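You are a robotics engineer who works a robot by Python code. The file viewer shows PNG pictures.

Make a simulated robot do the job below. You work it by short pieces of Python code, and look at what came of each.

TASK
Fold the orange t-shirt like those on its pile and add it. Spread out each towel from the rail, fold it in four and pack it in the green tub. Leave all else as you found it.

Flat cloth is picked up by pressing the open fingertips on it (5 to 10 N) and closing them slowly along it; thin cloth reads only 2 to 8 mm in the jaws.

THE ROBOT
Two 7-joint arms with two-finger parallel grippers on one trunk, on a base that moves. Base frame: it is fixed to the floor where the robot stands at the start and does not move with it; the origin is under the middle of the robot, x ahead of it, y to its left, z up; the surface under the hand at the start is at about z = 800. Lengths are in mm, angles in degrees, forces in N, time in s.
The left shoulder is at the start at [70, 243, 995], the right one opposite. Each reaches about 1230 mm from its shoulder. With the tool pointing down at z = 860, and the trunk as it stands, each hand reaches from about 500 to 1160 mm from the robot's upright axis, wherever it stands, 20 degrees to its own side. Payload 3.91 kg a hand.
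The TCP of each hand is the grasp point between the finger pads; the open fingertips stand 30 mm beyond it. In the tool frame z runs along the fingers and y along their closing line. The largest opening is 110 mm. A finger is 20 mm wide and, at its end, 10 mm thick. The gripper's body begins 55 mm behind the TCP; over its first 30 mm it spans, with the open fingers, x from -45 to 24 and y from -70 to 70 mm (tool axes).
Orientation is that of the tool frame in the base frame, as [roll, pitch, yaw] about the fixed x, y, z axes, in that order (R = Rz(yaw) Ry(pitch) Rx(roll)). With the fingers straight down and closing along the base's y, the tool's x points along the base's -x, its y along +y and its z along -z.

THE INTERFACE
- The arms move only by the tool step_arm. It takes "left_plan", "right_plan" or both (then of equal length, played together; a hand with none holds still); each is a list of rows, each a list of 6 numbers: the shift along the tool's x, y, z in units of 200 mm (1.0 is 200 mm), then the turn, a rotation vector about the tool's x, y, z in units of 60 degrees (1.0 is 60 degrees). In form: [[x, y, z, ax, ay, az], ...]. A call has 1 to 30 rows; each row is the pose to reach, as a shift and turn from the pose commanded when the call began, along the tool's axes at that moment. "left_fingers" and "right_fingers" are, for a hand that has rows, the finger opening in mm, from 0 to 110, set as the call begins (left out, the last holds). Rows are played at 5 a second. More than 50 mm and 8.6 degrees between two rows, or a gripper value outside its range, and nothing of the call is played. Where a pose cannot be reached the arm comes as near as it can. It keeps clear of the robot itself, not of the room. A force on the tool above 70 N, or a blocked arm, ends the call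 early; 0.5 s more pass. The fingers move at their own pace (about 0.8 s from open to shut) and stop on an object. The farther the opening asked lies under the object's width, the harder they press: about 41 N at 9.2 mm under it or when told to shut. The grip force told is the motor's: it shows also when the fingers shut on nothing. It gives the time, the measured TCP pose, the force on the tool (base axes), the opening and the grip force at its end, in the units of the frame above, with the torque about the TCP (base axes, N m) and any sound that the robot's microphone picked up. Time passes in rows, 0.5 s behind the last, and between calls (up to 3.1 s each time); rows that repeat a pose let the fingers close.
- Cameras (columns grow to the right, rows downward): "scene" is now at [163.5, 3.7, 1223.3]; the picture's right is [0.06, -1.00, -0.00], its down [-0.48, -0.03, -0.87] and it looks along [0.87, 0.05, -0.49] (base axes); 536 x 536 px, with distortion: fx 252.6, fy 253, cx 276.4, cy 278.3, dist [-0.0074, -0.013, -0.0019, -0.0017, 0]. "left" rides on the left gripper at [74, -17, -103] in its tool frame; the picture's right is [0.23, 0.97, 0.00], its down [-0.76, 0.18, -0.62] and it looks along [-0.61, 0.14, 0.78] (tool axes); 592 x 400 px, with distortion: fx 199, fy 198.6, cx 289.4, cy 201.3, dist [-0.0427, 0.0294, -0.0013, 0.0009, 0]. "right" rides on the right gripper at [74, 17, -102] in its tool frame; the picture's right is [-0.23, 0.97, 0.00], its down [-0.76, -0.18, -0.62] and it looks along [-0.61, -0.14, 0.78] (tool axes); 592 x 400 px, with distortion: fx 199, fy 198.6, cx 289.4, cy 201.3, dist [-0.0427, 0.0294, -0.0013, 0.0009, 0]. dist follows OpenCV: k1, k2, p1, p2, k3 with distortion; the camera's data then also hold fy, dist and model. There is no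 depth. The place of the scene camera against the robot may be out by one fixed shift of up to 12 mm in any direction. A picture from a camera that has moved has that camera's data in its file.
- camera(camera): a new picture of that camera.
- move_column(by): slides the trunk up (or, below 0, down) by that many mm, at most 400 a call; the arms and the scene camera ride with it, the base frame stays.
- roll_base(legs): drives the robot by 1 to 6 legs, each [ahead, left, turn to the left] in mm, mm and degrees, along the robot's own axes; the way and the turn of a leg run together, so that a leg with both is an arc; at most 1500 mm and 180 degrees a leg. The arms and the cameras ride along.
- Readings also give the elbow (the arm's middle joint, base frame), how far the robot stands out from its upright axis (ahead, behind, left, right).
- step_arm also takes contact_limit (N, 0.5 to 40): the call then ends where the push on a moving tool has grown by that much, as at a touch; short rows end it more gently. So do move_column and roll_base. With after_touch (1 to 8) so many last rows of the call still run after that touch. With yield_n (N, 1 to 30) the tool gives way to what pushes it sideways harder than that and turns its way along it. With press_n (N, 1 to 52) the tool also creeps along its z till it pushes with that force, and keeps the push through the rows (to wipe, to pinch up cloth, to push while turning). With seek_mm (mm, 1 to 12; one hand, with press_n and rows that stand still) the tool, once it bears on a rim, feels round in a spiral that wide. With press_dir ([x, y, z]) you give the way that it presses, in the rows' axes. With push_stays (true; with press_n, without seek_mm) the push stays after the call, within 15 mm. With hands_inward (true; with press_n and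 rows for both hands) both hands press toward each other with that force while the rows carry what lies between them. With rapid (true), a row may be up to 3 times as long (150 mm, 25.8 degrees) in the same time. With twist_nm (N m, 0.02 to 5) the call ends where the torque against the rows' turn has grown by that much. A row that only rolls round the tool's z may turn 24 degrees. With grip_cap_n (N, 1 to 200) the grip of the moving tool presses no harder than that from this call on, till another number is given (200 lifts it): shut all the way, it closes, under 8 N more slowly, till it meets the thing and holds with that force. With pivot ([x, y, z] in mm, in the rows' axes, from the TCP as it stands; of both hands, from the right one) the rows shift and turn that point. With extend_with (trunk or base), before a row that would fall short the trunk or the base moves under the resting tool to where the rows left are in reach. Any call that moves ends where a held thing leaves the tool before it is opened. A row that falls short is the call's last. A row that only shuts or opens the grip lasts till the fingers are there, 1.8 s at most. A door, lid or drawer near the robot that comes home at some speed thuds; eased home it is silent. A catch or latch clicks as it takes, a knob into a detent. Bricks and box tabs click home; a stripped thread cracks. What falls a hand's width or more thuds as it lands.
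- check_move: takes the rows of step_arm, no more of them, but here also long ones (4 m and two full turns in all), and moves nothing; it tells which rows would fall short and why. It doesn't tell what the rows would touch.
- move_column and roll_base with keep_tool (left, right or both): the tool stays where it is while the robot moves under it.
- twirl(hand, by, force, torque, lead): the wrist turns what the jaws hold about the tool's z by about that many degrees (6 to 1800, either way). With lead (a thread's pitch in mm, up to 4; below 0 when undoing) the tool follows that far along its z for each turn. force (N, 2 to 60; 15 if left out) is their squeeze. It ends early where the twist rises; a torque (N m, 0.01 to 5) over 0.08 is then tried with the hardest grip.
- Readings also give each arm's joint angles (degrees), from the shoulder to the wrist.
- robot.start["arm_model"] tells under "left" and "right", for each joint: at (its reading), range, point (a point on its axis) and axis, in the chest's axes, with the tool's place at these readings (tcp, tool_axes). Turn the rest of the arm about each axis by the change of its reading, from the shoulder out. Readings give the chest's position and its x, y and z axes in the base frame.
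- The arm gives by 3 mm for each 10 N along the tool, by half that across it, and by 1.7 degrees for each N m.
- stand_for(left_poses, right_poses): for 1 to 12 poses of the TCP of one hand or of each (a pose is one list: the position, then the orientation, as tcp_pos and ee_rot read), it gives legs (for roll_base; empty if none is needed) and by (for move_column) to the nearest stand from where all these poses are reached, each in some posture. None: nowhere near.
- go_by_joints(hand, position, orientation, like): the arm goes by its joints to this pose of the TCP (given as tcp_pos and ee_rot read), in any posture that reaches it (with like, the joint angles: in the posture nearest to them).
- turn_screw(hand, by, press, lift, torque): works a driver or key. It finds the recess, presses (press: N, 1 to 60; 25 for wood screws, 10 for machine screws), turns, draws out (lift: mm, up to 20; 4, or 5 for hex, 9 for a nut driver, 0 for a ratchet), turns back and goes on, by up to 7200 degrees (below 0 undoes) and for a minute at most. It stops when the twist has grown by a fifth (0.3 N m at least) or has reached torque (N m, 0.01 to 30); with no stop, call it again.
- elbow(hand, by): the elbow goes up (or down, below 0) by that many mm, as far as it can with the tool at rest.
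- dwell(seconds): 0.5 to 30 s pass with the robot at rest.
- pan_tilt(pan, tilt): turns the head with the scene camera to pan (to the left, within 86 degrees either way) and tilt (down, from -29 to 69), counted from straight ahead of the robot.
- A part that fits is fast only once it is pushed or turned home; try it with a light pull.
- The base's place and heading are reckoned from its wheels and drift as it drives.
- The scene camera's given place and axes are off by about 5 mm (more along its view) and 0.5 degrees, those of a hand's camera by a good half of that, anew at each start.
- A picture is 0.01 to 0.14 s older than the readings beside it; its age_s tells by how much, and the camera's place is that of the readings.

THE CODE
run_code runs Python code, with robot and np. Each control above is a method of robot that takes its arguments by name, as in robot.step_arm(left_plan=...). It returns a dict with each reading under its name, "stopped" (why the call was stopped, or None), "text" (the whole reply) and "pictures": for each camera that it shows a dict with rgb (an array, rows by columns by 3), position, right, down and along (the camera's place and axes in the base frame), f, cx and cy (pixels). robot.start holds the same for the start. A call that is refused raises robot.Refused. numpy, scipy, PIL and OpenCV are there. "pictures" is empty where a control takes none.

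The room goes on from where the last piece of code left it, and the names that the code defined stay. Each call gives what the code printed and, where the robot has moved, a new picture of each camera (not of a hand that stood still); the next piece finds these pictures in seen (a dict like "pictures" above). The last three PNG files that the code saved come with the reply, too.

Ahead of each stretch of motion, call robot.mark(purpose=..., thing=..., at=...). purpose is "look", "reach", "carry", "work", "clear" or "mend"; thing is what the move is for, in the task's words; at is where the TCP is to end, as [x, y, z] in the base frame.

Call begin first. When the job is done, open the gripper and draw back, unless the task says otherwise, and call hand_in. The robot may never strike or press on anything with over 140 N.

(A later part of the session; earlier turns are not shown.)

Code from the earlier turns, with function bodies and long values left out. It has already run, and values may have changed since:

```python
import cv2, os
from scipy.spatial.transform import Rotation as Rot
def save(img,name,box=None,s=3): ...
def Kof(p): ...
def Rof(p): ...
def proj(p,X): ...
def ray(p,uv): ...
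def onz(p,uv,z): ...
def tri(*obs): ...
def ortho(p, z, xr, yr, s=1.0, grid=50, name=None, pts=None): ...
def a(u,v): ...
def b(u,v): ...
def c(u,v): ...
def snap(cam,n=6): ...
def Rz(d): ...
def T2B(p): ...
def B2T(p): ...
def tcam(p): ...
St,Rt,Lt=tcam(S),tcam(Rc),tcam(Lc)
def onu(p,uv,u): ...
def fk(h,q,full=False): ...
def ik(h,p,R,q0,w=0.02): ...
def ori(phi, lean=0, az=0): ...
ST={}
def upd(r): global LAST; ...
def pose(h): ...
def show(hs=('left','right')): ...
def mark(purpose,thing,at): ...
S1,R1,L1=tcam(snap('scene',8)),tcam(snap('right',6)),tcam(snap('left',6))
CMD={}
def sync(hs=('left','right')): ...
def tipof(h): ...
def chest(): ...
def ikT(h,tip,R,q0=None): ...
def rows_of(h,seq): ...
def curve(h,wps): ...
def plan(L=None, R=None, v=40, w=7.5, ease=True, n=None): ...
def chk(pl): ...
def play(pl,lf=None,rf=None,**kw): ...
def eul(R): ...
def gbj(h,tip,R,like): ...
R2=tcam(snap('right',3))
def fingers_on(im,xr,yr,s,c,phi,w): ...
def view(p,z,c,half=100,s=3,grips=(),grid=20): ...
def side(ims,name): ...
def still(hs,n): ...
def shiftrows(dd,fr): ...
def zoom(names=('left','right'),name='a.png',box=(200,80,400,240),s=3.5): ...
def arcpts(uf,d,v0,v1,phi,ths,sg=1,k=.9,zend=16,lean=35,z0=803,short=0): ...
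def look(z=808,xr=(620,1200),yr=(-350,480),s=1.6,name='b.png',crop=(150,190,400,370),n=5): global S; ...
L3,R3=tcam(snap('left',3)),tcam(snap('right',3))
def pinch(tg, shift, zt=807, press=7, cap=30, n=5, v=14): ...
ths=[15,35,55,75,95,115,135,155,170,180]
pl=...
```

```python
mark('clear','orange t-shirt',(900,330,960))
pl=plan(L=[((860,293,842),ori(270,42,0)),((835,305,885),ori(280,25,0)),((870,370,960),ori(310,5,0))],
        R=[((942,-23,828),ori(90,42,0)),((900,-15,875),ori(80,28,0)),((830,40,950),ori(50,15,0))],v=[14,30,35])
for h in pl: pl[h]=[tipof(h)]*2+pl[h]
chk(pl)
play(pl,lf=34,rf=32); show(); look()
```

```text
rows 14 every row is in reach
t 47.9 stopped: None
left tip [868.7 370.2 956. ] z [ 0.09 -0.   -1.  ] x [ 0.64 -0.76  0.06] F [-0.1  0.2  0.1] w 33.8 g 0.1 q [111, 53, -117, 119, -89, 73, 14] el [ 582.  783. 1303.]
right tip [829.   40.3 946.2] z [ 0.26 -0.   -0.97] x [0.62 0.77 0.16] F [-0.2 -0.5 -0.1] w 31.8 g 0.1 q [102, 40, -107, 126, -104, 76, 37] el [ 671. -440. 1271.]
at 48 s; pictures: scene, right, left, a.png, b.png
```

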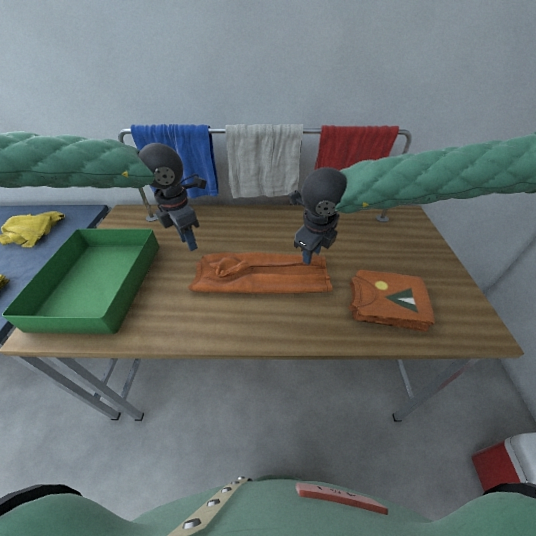

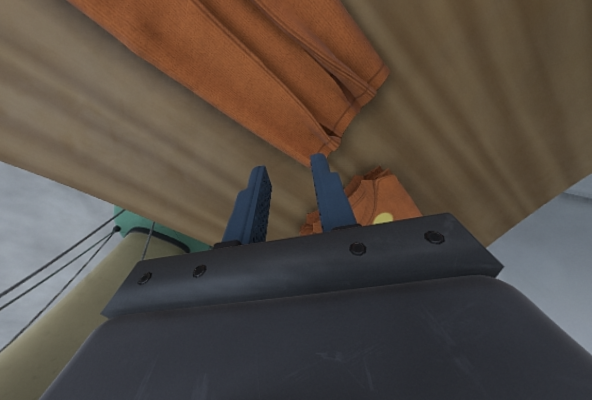

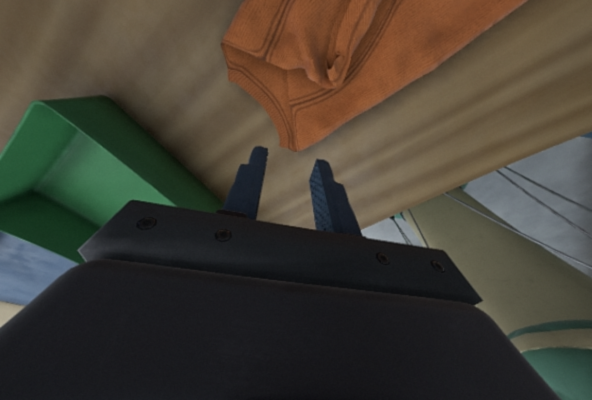

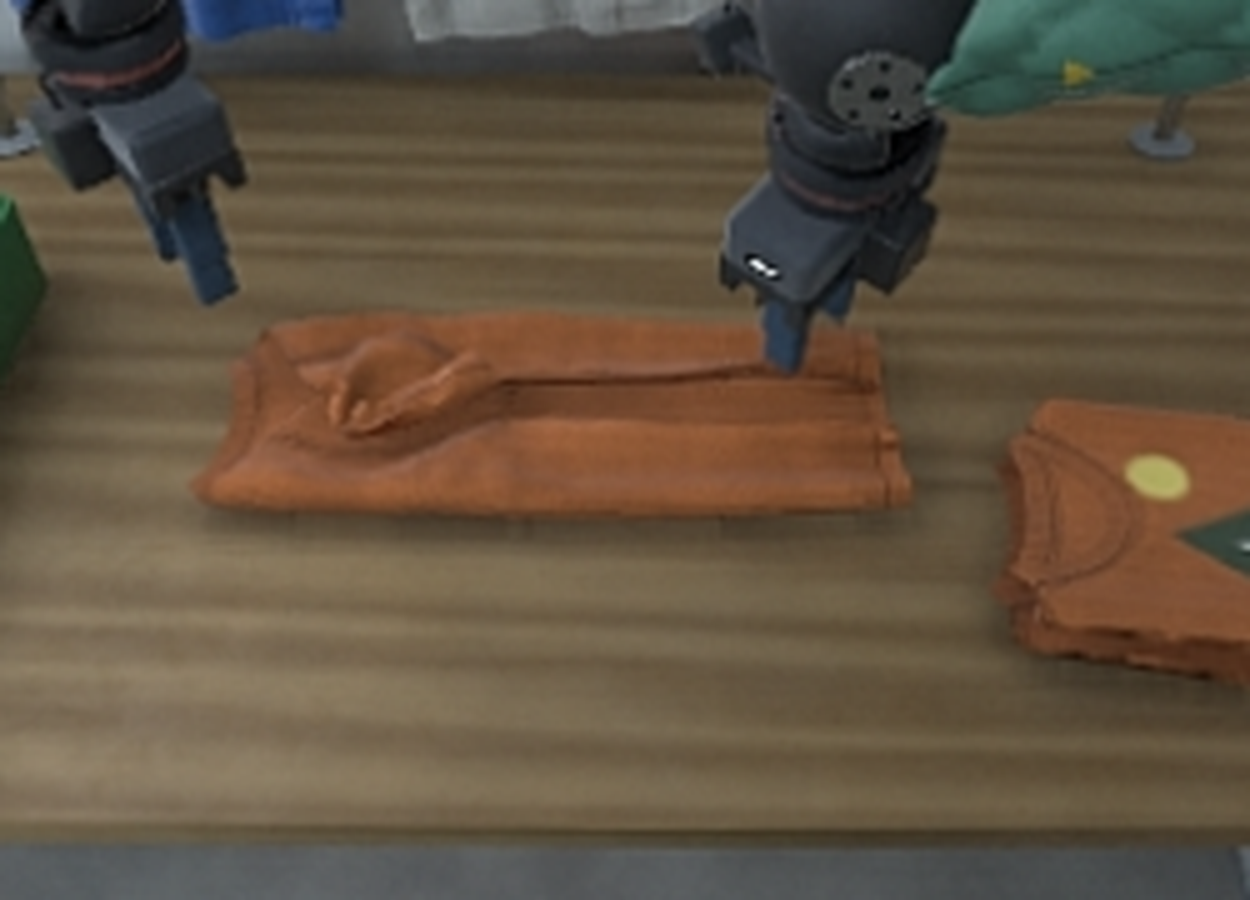

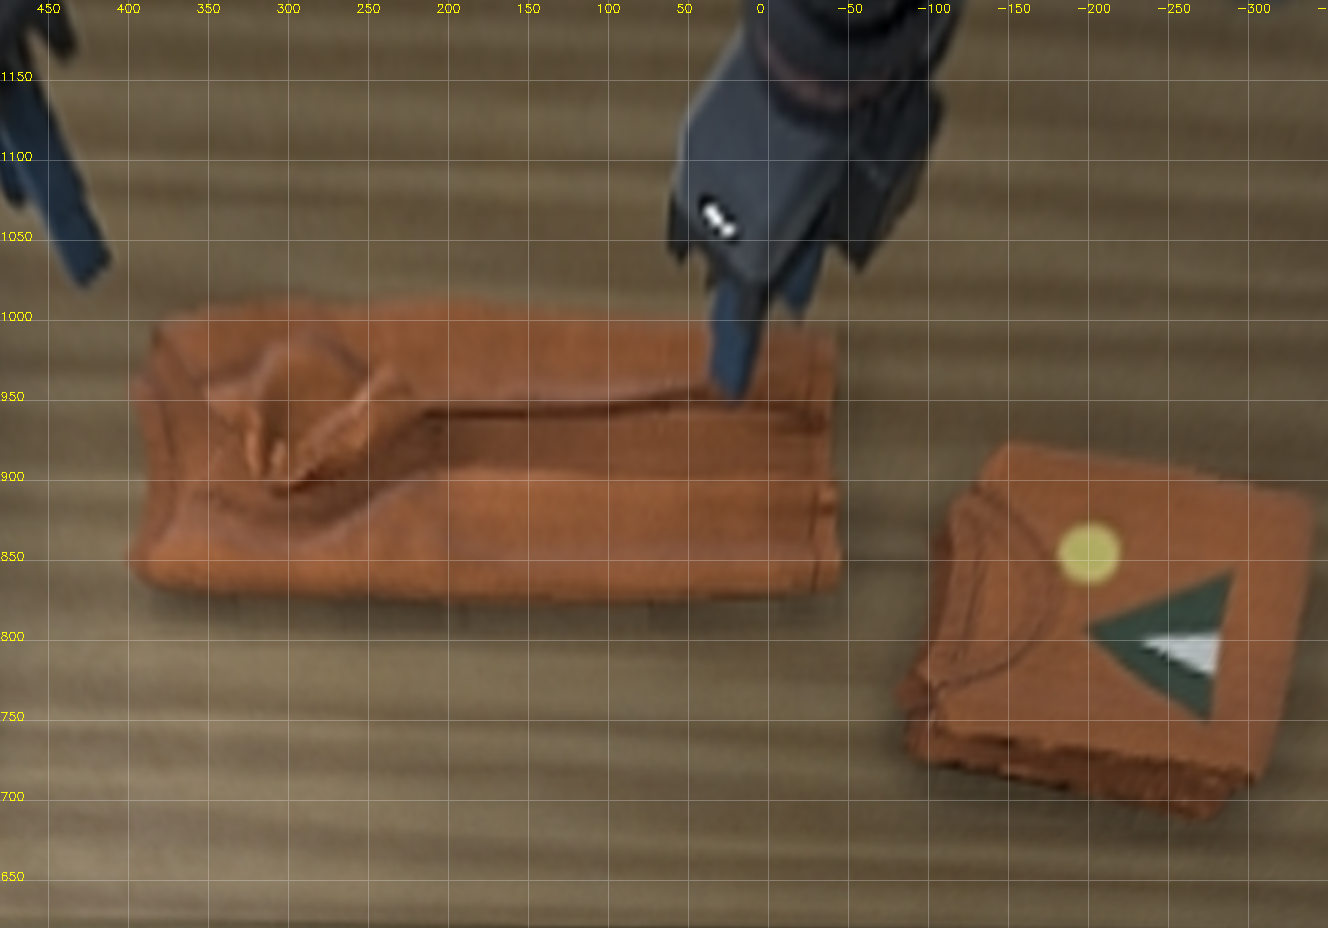

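```python
L3,R3=tcam(snap('left',4)),tcam(snap('right',4))
side([view(L3,812,(910,310),130,2.7),view(R3,812,(910,50),130,2.7)],'a.png')
save(L3['rgb'],'b.png',(200,0,440,170),5)
save(R3['rgb'],'c.png',(170,0,430,190),5)
```

```text
at 48 s; pictures: a.png, b.png, c.png
```

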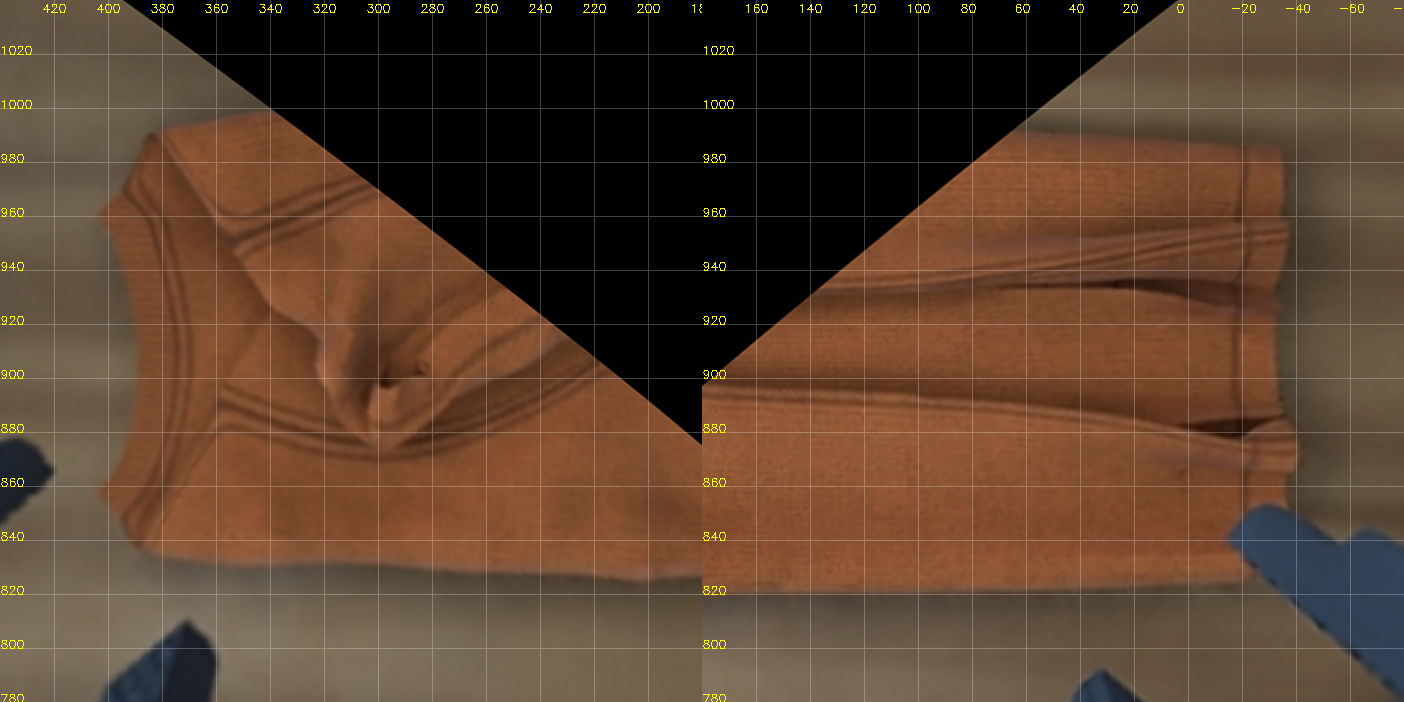

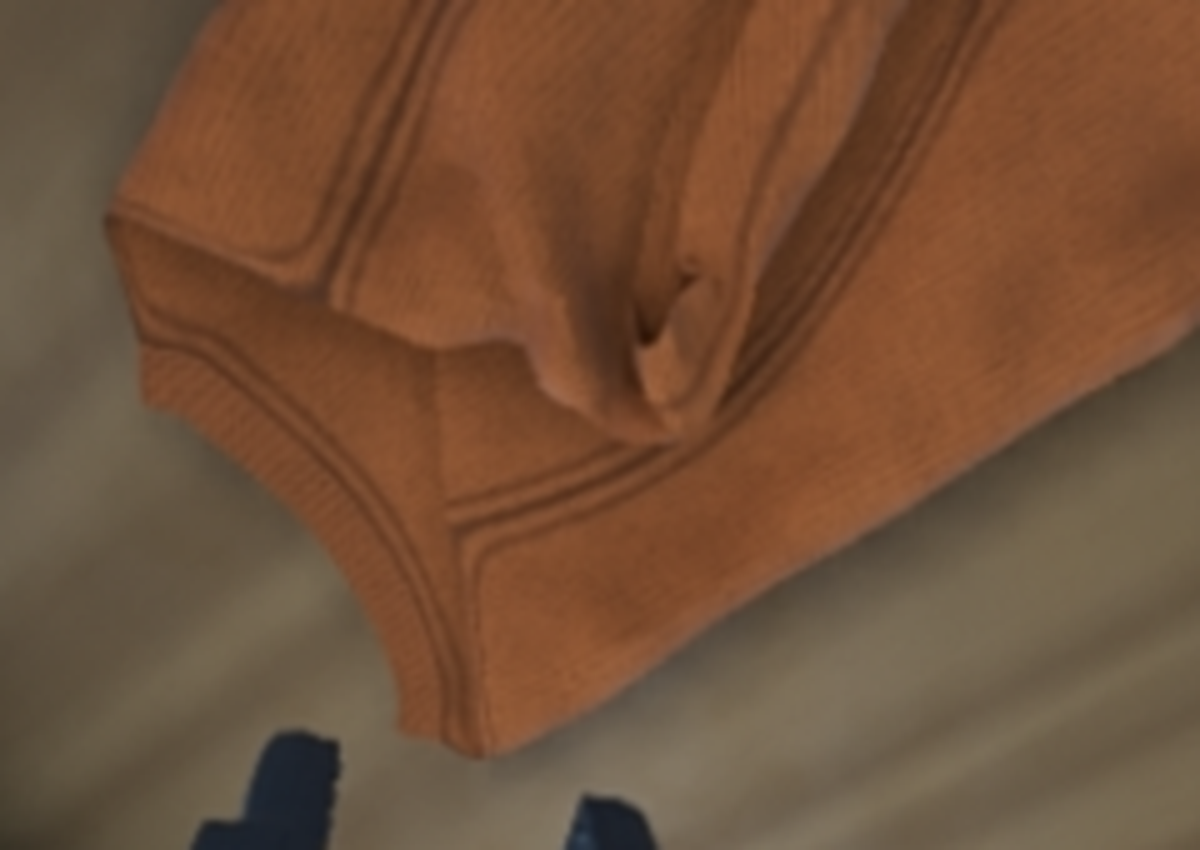

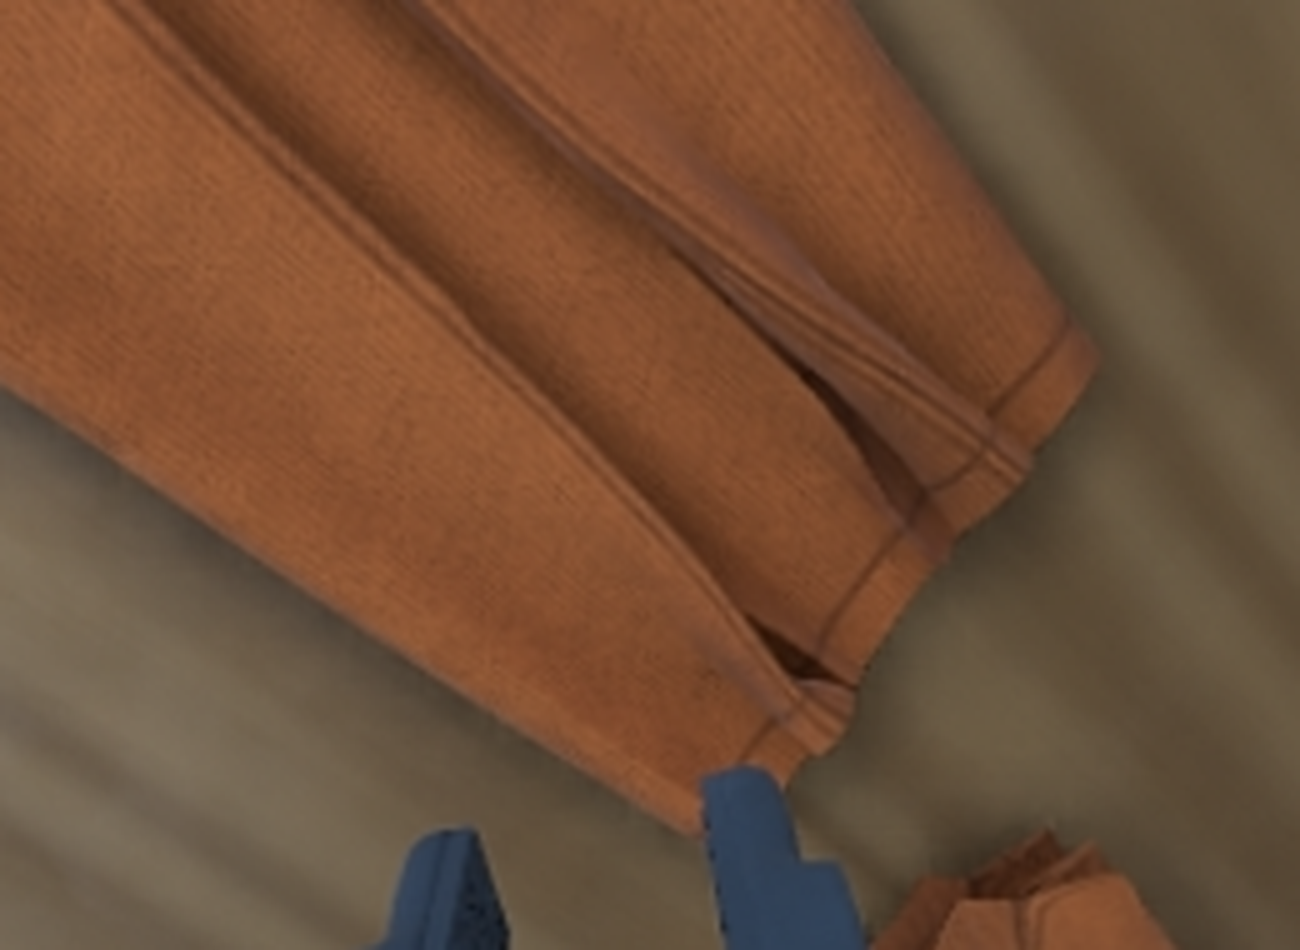

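```python
print([f for f in os.listdir('.')][:60])
save(R2['rgb'],'a.png',(265,135,425,250),8)
save(R3['rgb'],'b.png',(290,150,440,240),8)
Sx=tcam(snap('scene',24)); save(Sx['rgb'],'c.png',(340,260,445,340),12)
```

```text
['now.json', '.link', '.new', 'a.png', '.mark', 'c.png', '.shown', 'printed.txt', 'pics', 'b.png']
at 48 s; pictures: a.png, b.png, c.png
```

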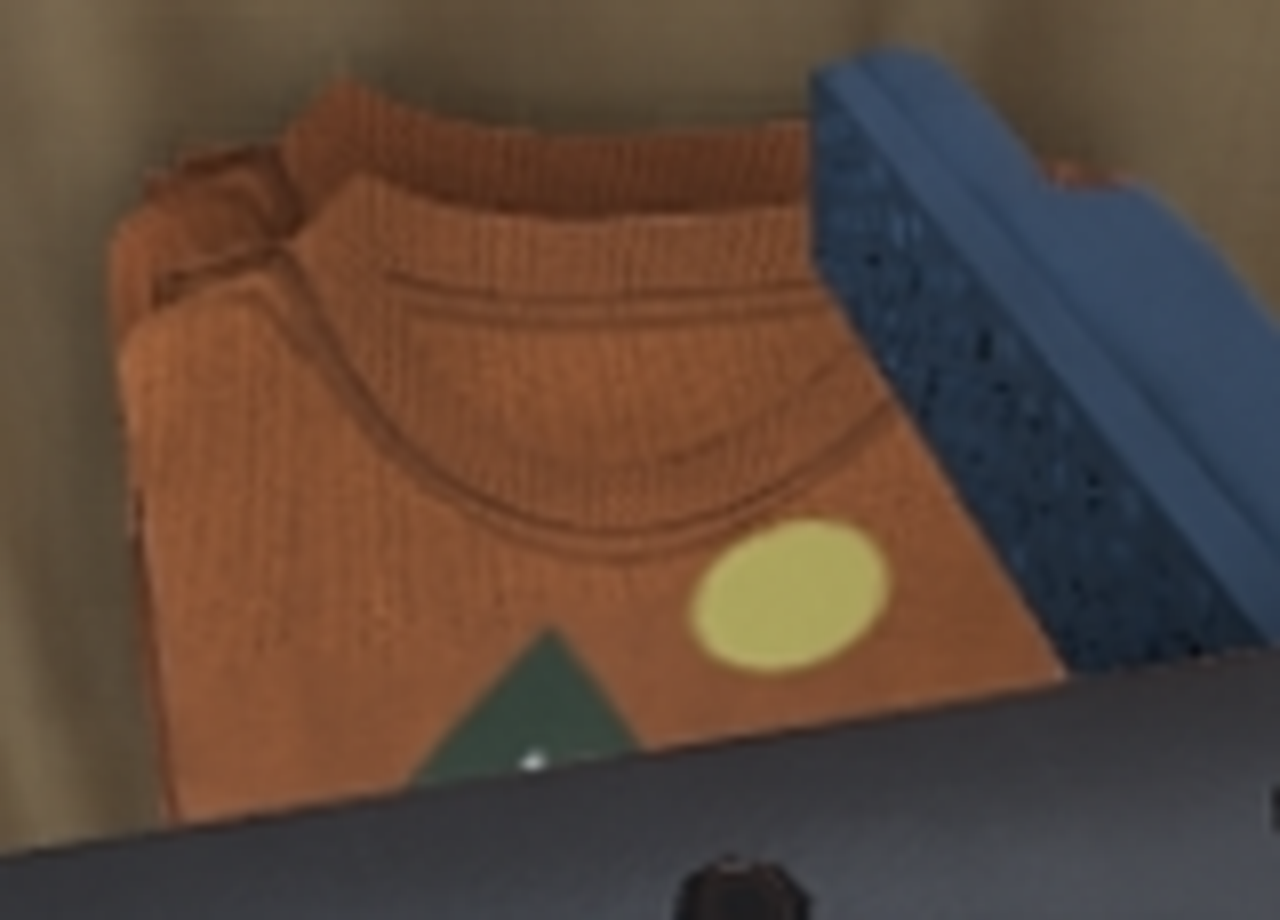

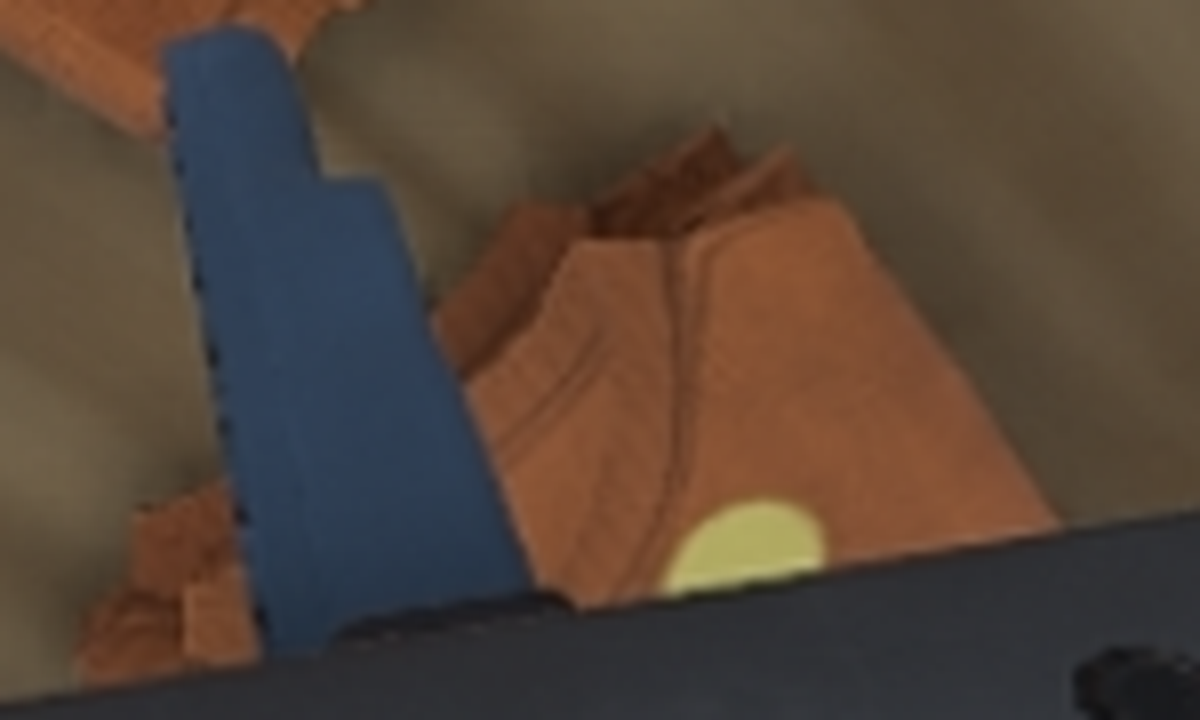

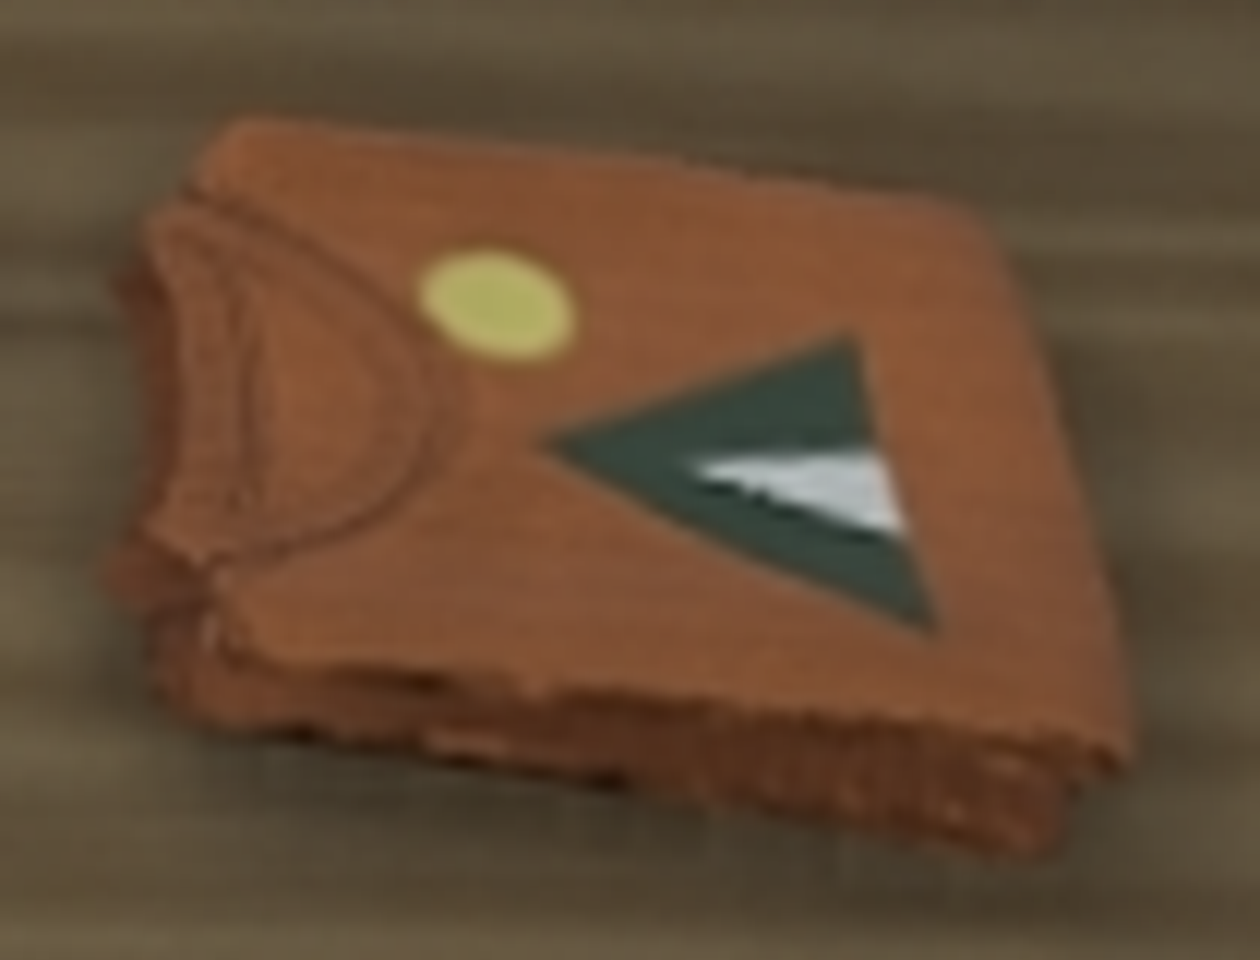

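```python
mark('look','pile of orange t-shirts',(875,-190,888))
pl=plan(R=[((850,-90,930),ori(10,20,170)),((852,-185,872),ori(-10,54,170))],v=45,w=8)
r=chk(pl)
if 'every row' in r['text']:
    play(pl); show()
    RP=tcam(snap('right',8)); print(RP['position'])
    save(np.rot90(RP['rgb'][:250],2),'a.png',None,2.4)
```

```text
rows 14 every row is in reach
t 51.2 stopped: None
left tip [868.5 369.3 956.8] z [ 0.09 -0.   -1.  ] x [ 0.64 -0.76  0.06] F [0.2 0.1 0.2] w 33.8 g 0.0 q [111, 53, -117, 119, -89, 73, 14] el [ 582.  783. 1305.]
right tip [ 850.6 -186.4  869.3] z [-0.8   0.14 -0.59] x [ 0.58 -0.11 -0.81] F [0. 0. 0.] w 31.8 g 0.1 q [91, 47, -112, 88, -49, 105, 48] el [ 637. -488. 1189.]
[ 994.89666434 -228.39200355  888.2       ]
at 51 s; pictures: scene, right, a.png
```

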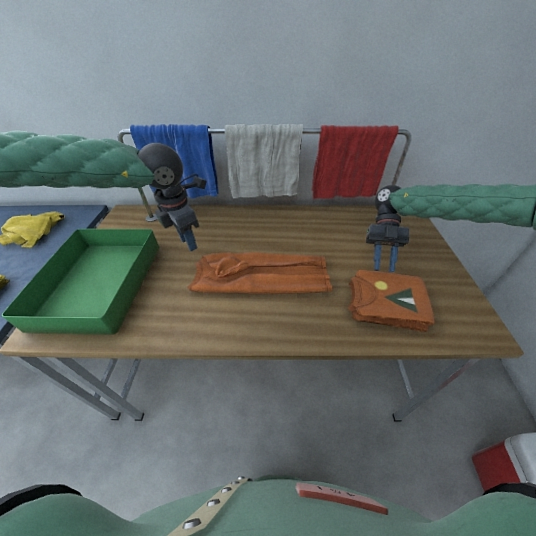

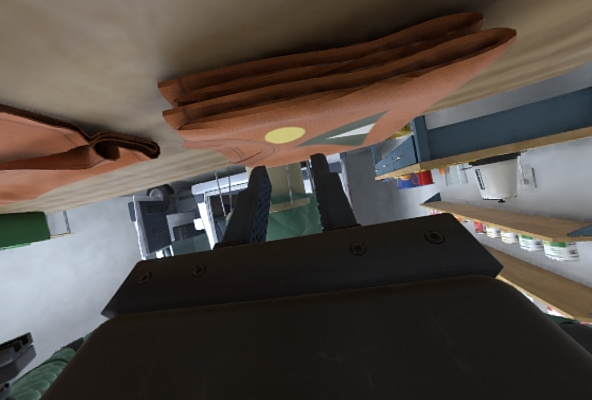

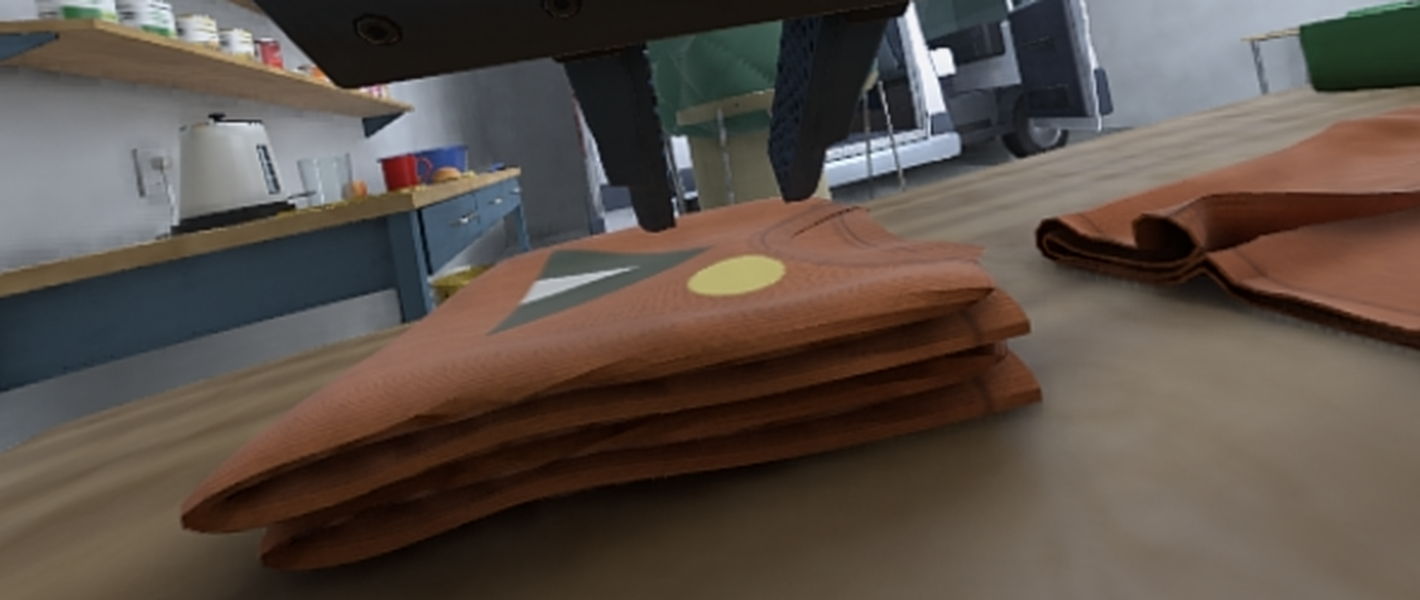

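```python
im=np.rot90(RP['rgb'],2).astype(float); im=255*(im/255)**0.7
save(im,'a.png',(60,220,450,400),3.6)
def rp(u,v): return (591-u/2.4,249-v/2.4)
for n,uv in dict(hem_top=(1030,328),hem_bot=(1040,400),fold_top=(182,520),fold_bot=(262,555),shoulder=(992,290)).items():
    print(n,[onz(RP,[rp(*uv)],z)[0].round().tolist() for z in (803,810,820,830)])
print('sun',tri((RP,rp(736,275)),(Sx,(340+497/12-.46,260+303/12-.46)),(Rt,b(323,445)),(Lt,(275/3-.33,271/3-.33))))
side([view(R1,830,(800,-200),150,2.3),view(L1,830,(800,-200),150,2.3)],'b.png')
```

```text
hem_top [[870.0, -96.0, 803.0], [880.0, -107.0, 810.0], [895.0, -123.0, 820.0], [910.0, -138.0, 830.0]]
hem_bot [[897.0, -126.0, 803.0], [905.0, -135.0, 810.0], [917.0, -147.0, 820.0], [928.0, -159.0, 830.0]]
fold_top [[796.0, -356.0, 803.0], [812.0, -345.0, 810.0], [835.0, -331.0, 820.0], [859.0, -316.0, 830.0]]
fold_bot [[832.0, -320.0, 803.0], [845.0, -312.0, 810.0], [865.0, -301.0, 820.0], [884.0, -291.0, 830.0]]
shoulder [[840.0, -80.0, 803.0], [853.0, -92.0, 810.0], [871.0, -110.0, 820.0], [889.0, -127.0, 830.0]]
sun (array([ 826.9, -181.8,  836.8]), [2.3, 2.4, 3.1, 3.3])
at 51 s; pictures: a.png, b.png
```

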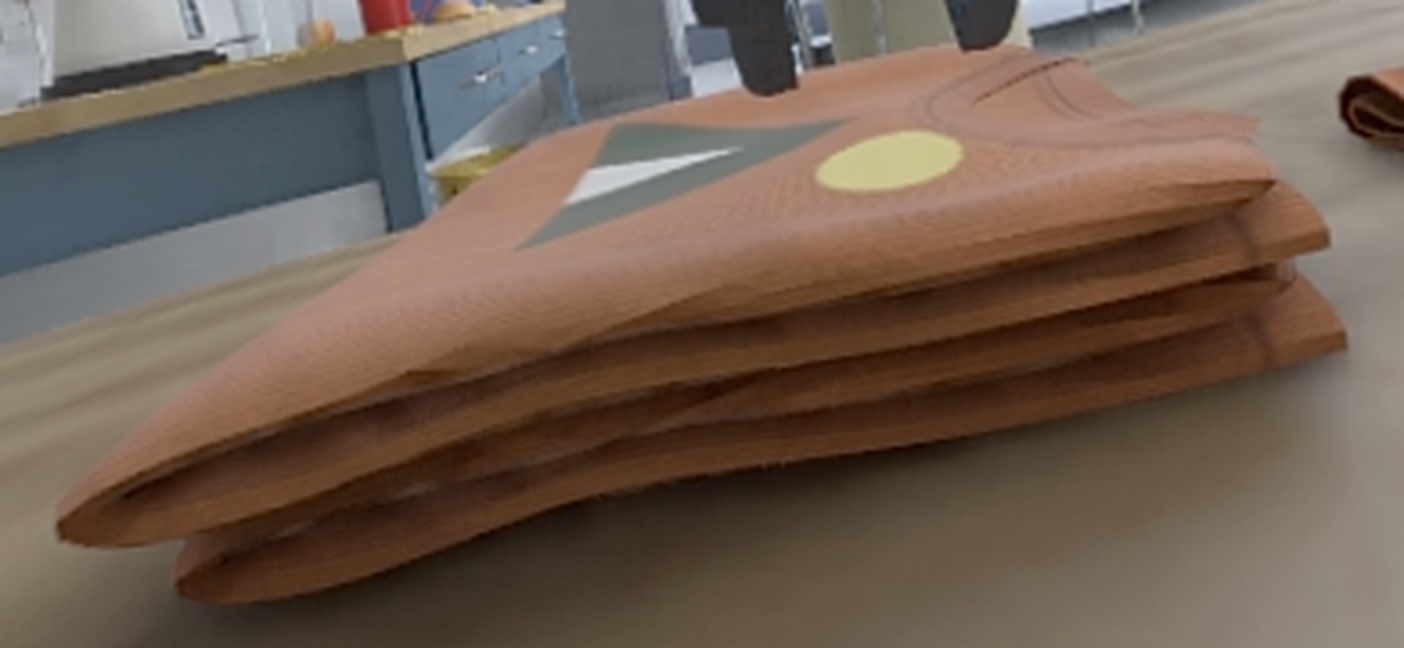

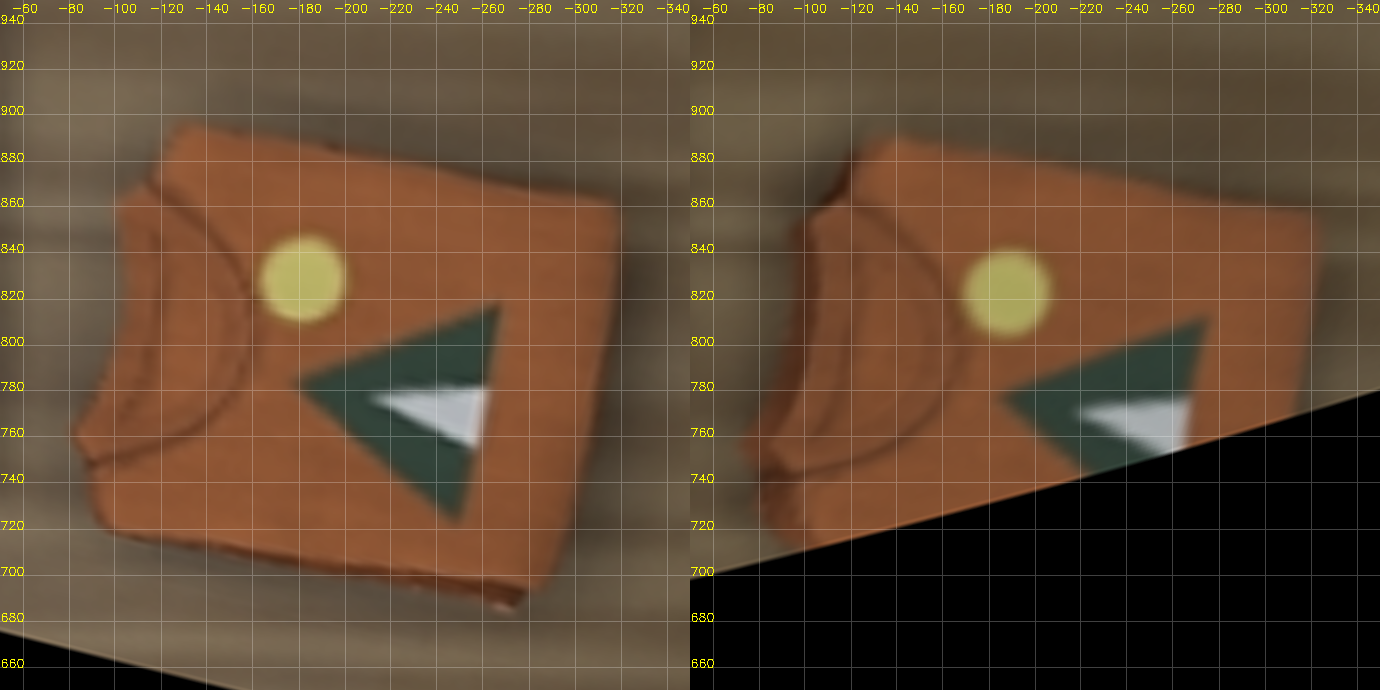

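```python
mark('reach','orange t-shirt',(975,367,832))
RL,RR=ori(360,8,180),ori(0,15,0)
pl=plan(L=[((930,372,935),ori(335,3,180)),((972,368,890),RL),((975,367,842),RL)],
        R=[((850,-20,915),ori(-5,15,170)),((845,290,900),RR),((848,368,842),RR)],v=[46,46,30],w=8)
r=chk(pl)
if 'every row' in r['text']:
    play(pl,lf=34,rf=34); show()
    L3,R3=tcam(snap('left',3)),tcam(snap('right',3))
    side([view(L3,810,(930,350),100,3.5,[((975,367),0,34)]),view(R3,810,(880,350),100,3.5,[((848,368),0,34)])],'b.png')
    save(snap('scene',3)['rgb'],'a.png',(110,130,330,330),5)
```

```text
rows 18 every row is in reach
  off right [-1.1 -0.4 -6.1]
t 55.3 stopped: None
left tip [974.2 366.7 838.5] z [-0.14 -0.   -0.99] x [ 0.99 -0.   -0.14] F [-0.1  0.5  0.1] w 33.8 g 0.0 q [101, 41, -120, 95, -77, 72, 49] el [ 673.  699. 1257.]
right tip [846.9 367.4 835.9] z [ 0.26 -0.01 -0.97] x [ 0.97 -0.    0.26] F [-0.1 -0.2 -0.3] w 34.8 g 0.0 q [96, 2, -111, 99, -104, 71, 101] el [ 785. -101. 1236.]
at 55 s; pictures: scene, right, left, b.png, a.png
```

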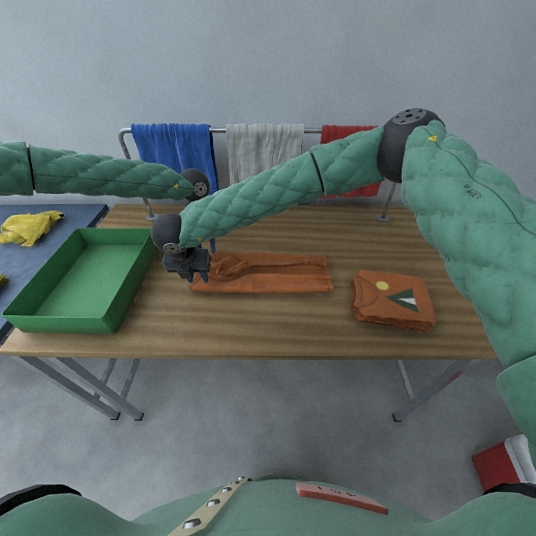

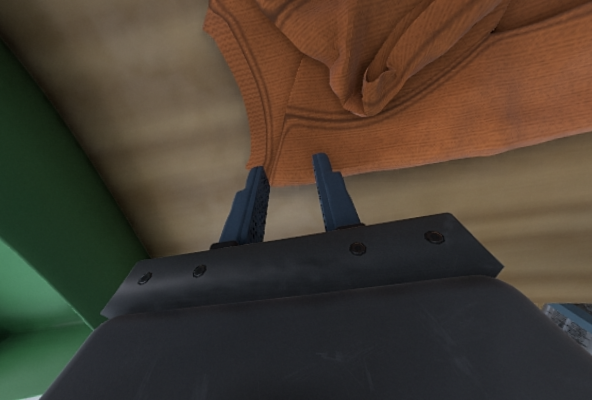

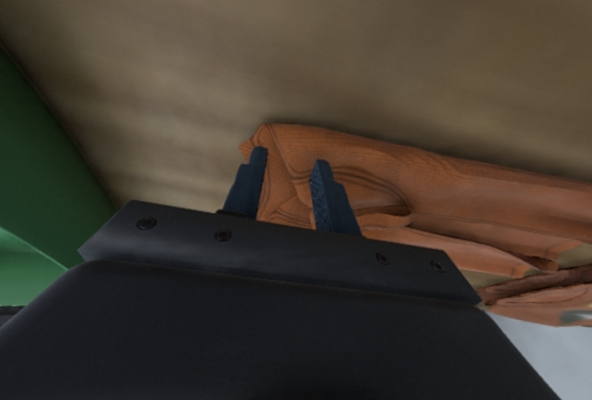

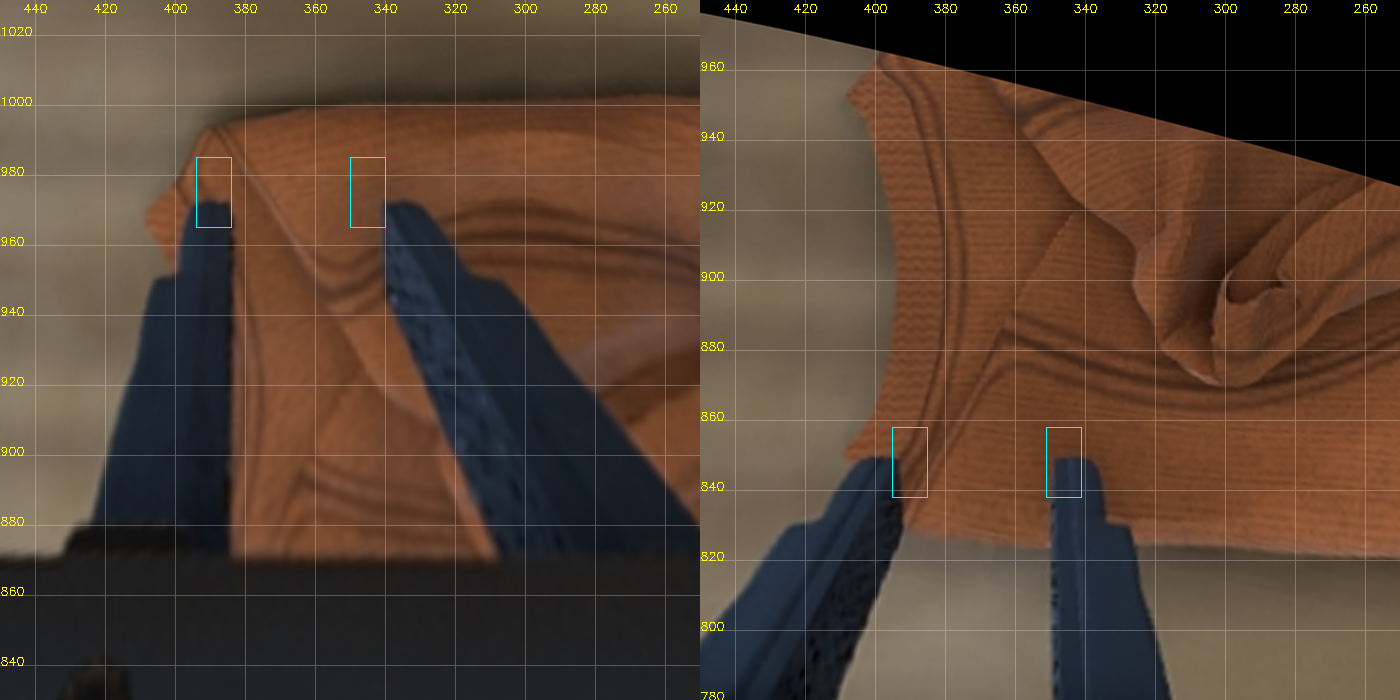

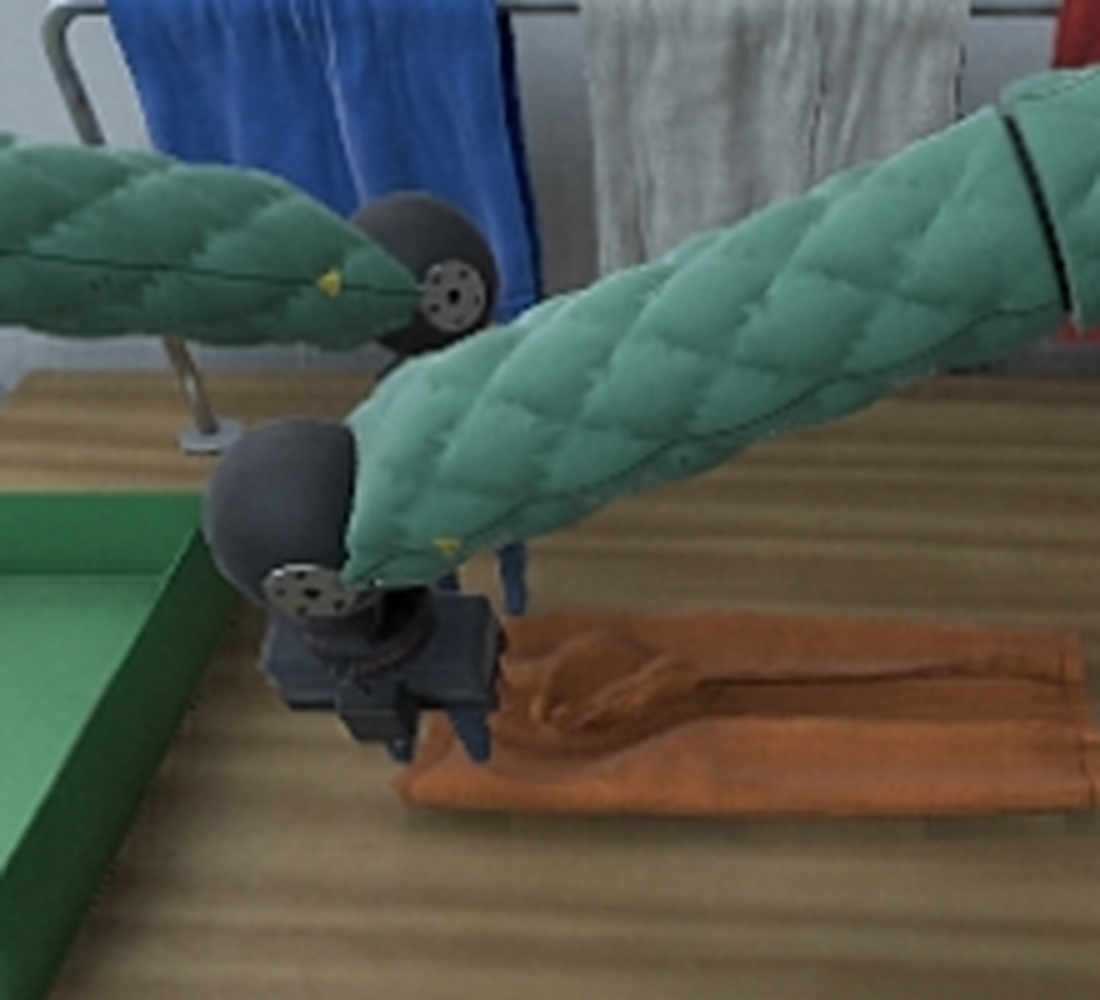

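```python
def refresh():
    r=robot.camera(camera='scene')
    for k,v in r.items():
        if k not in('text','pictures','stopped'): ST[k]=v
refresh(); show()
def play(pl,lf=None,rf=None,**kw):
    N=len(next(iter(pl.values())))
    nc=int(np.ceil(N/30)); cuts=np.linspace(0,N,nc+1).round().astype(int)
    for i,j in zip(cuts,cuts[1:]):
        a_={h+'_plan':rows_of(h,s[i:j]) for h,s in pl.items()}
        if i==0:
            if lf is not None: a_['left_fingers']=lf
            if rf is not None: a_['right_fingers']=rf
        r=upd(robot.step_arm(**a_,**kw))
        for h,s in pl.items():
            tip,R=s[j-1]; p=tip-30*R[:,2]; pm,Rm=pose(h); e=np.linalg.norm(pm-p)
            if e>5 and 'press_n' not in kw: print('  off',h,(pm-p).round(1))
            if r['stopped'] or 'press_n' in kw or e>14: CMD[h]=(pm,R if np.degrees(Rot.from_matrix(R.T@Rm).magnitude())<1.5 else Rm)
            else: CMD[h]=(p,R)
        first=r['text'].split('time_s')[0].strip()
        if first: print('>>',first)
        if r['stopped']: print('STOPPED',r['stopped']); break
    return r
CMD['right']=(np.array([848,368,842.])-30*RR[:,2],RR)
pinch({'left':(977,367,RL),'right':(846,369,RR)},{'left':(0,-13,0),'right':(0,-13,0)},zt=812)
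zoom()
```

```text
t 55.3 stopped: None
left tip [974.2 366.7 838.5] z [-0.14 -0.   -0.99] x [ 0.99 -0.   -0.14] F [-0.1  0.5  0.1] w 33.8 g 0.0 q [101, 41, -120, 95, -77, 72, 49] el [ 673.  699. 1257.]
right tip [846.9 367.4 835.9] z [ 0.26 -0.01 -0.97] x [ 0.97 -0.    0.26] F [-0.1 -0.2 -0.3] w 34.8 g 0.0 q [96, 2, -111, 99, -104, 71, 101] el [ 785. -101. 1236.]
  off right [-1.  -0.2 -5.3]
t 58.1 stopped: None
left tip [975.7 366.4 805.1] z [-0.14 -0.01 -0.99] x [ 0.99 -0.01 -0.14] F [-0.5  0.8  6.5] w 33.8 g 0.0 q [98, 40, -120, 93, -79, 69, 48] el [ 681.  693. 1242.]
right tip [845.7 368.6 805.2] z [ 0.26 -0.01 -0.97] x [0.97 0.   0.26] F [-1.5  0.2  6.7] w 33.7 g 0.0 q [94, 1, -113, 98, -106, 70, 101] el [ 786.  -94. 1219.]
t 60.4 stopped: None
left tip [975.5 353.8 805.5] z [-0.14 -0.   -0.99] x [ 0.99  0.   -0.14] F [-1.1 -0.3  7.8] w 4.3 g 24.7 q [98, 39, -120, 93, -79, 70, 50] el [ 686.  685. 1241.]
right tip [846.4 355.7 805.8] z [ 0.26 -0.01 -0.96] x [0.96 0.   0.26] F [0.5 1.7 7.8] w 5.5 g 23.6 q [94, 3, -113, 99, -107, 70, 102] el [ 786. -106. 1221.]
at 60 s; pictures: scene, right, left, a.png
```

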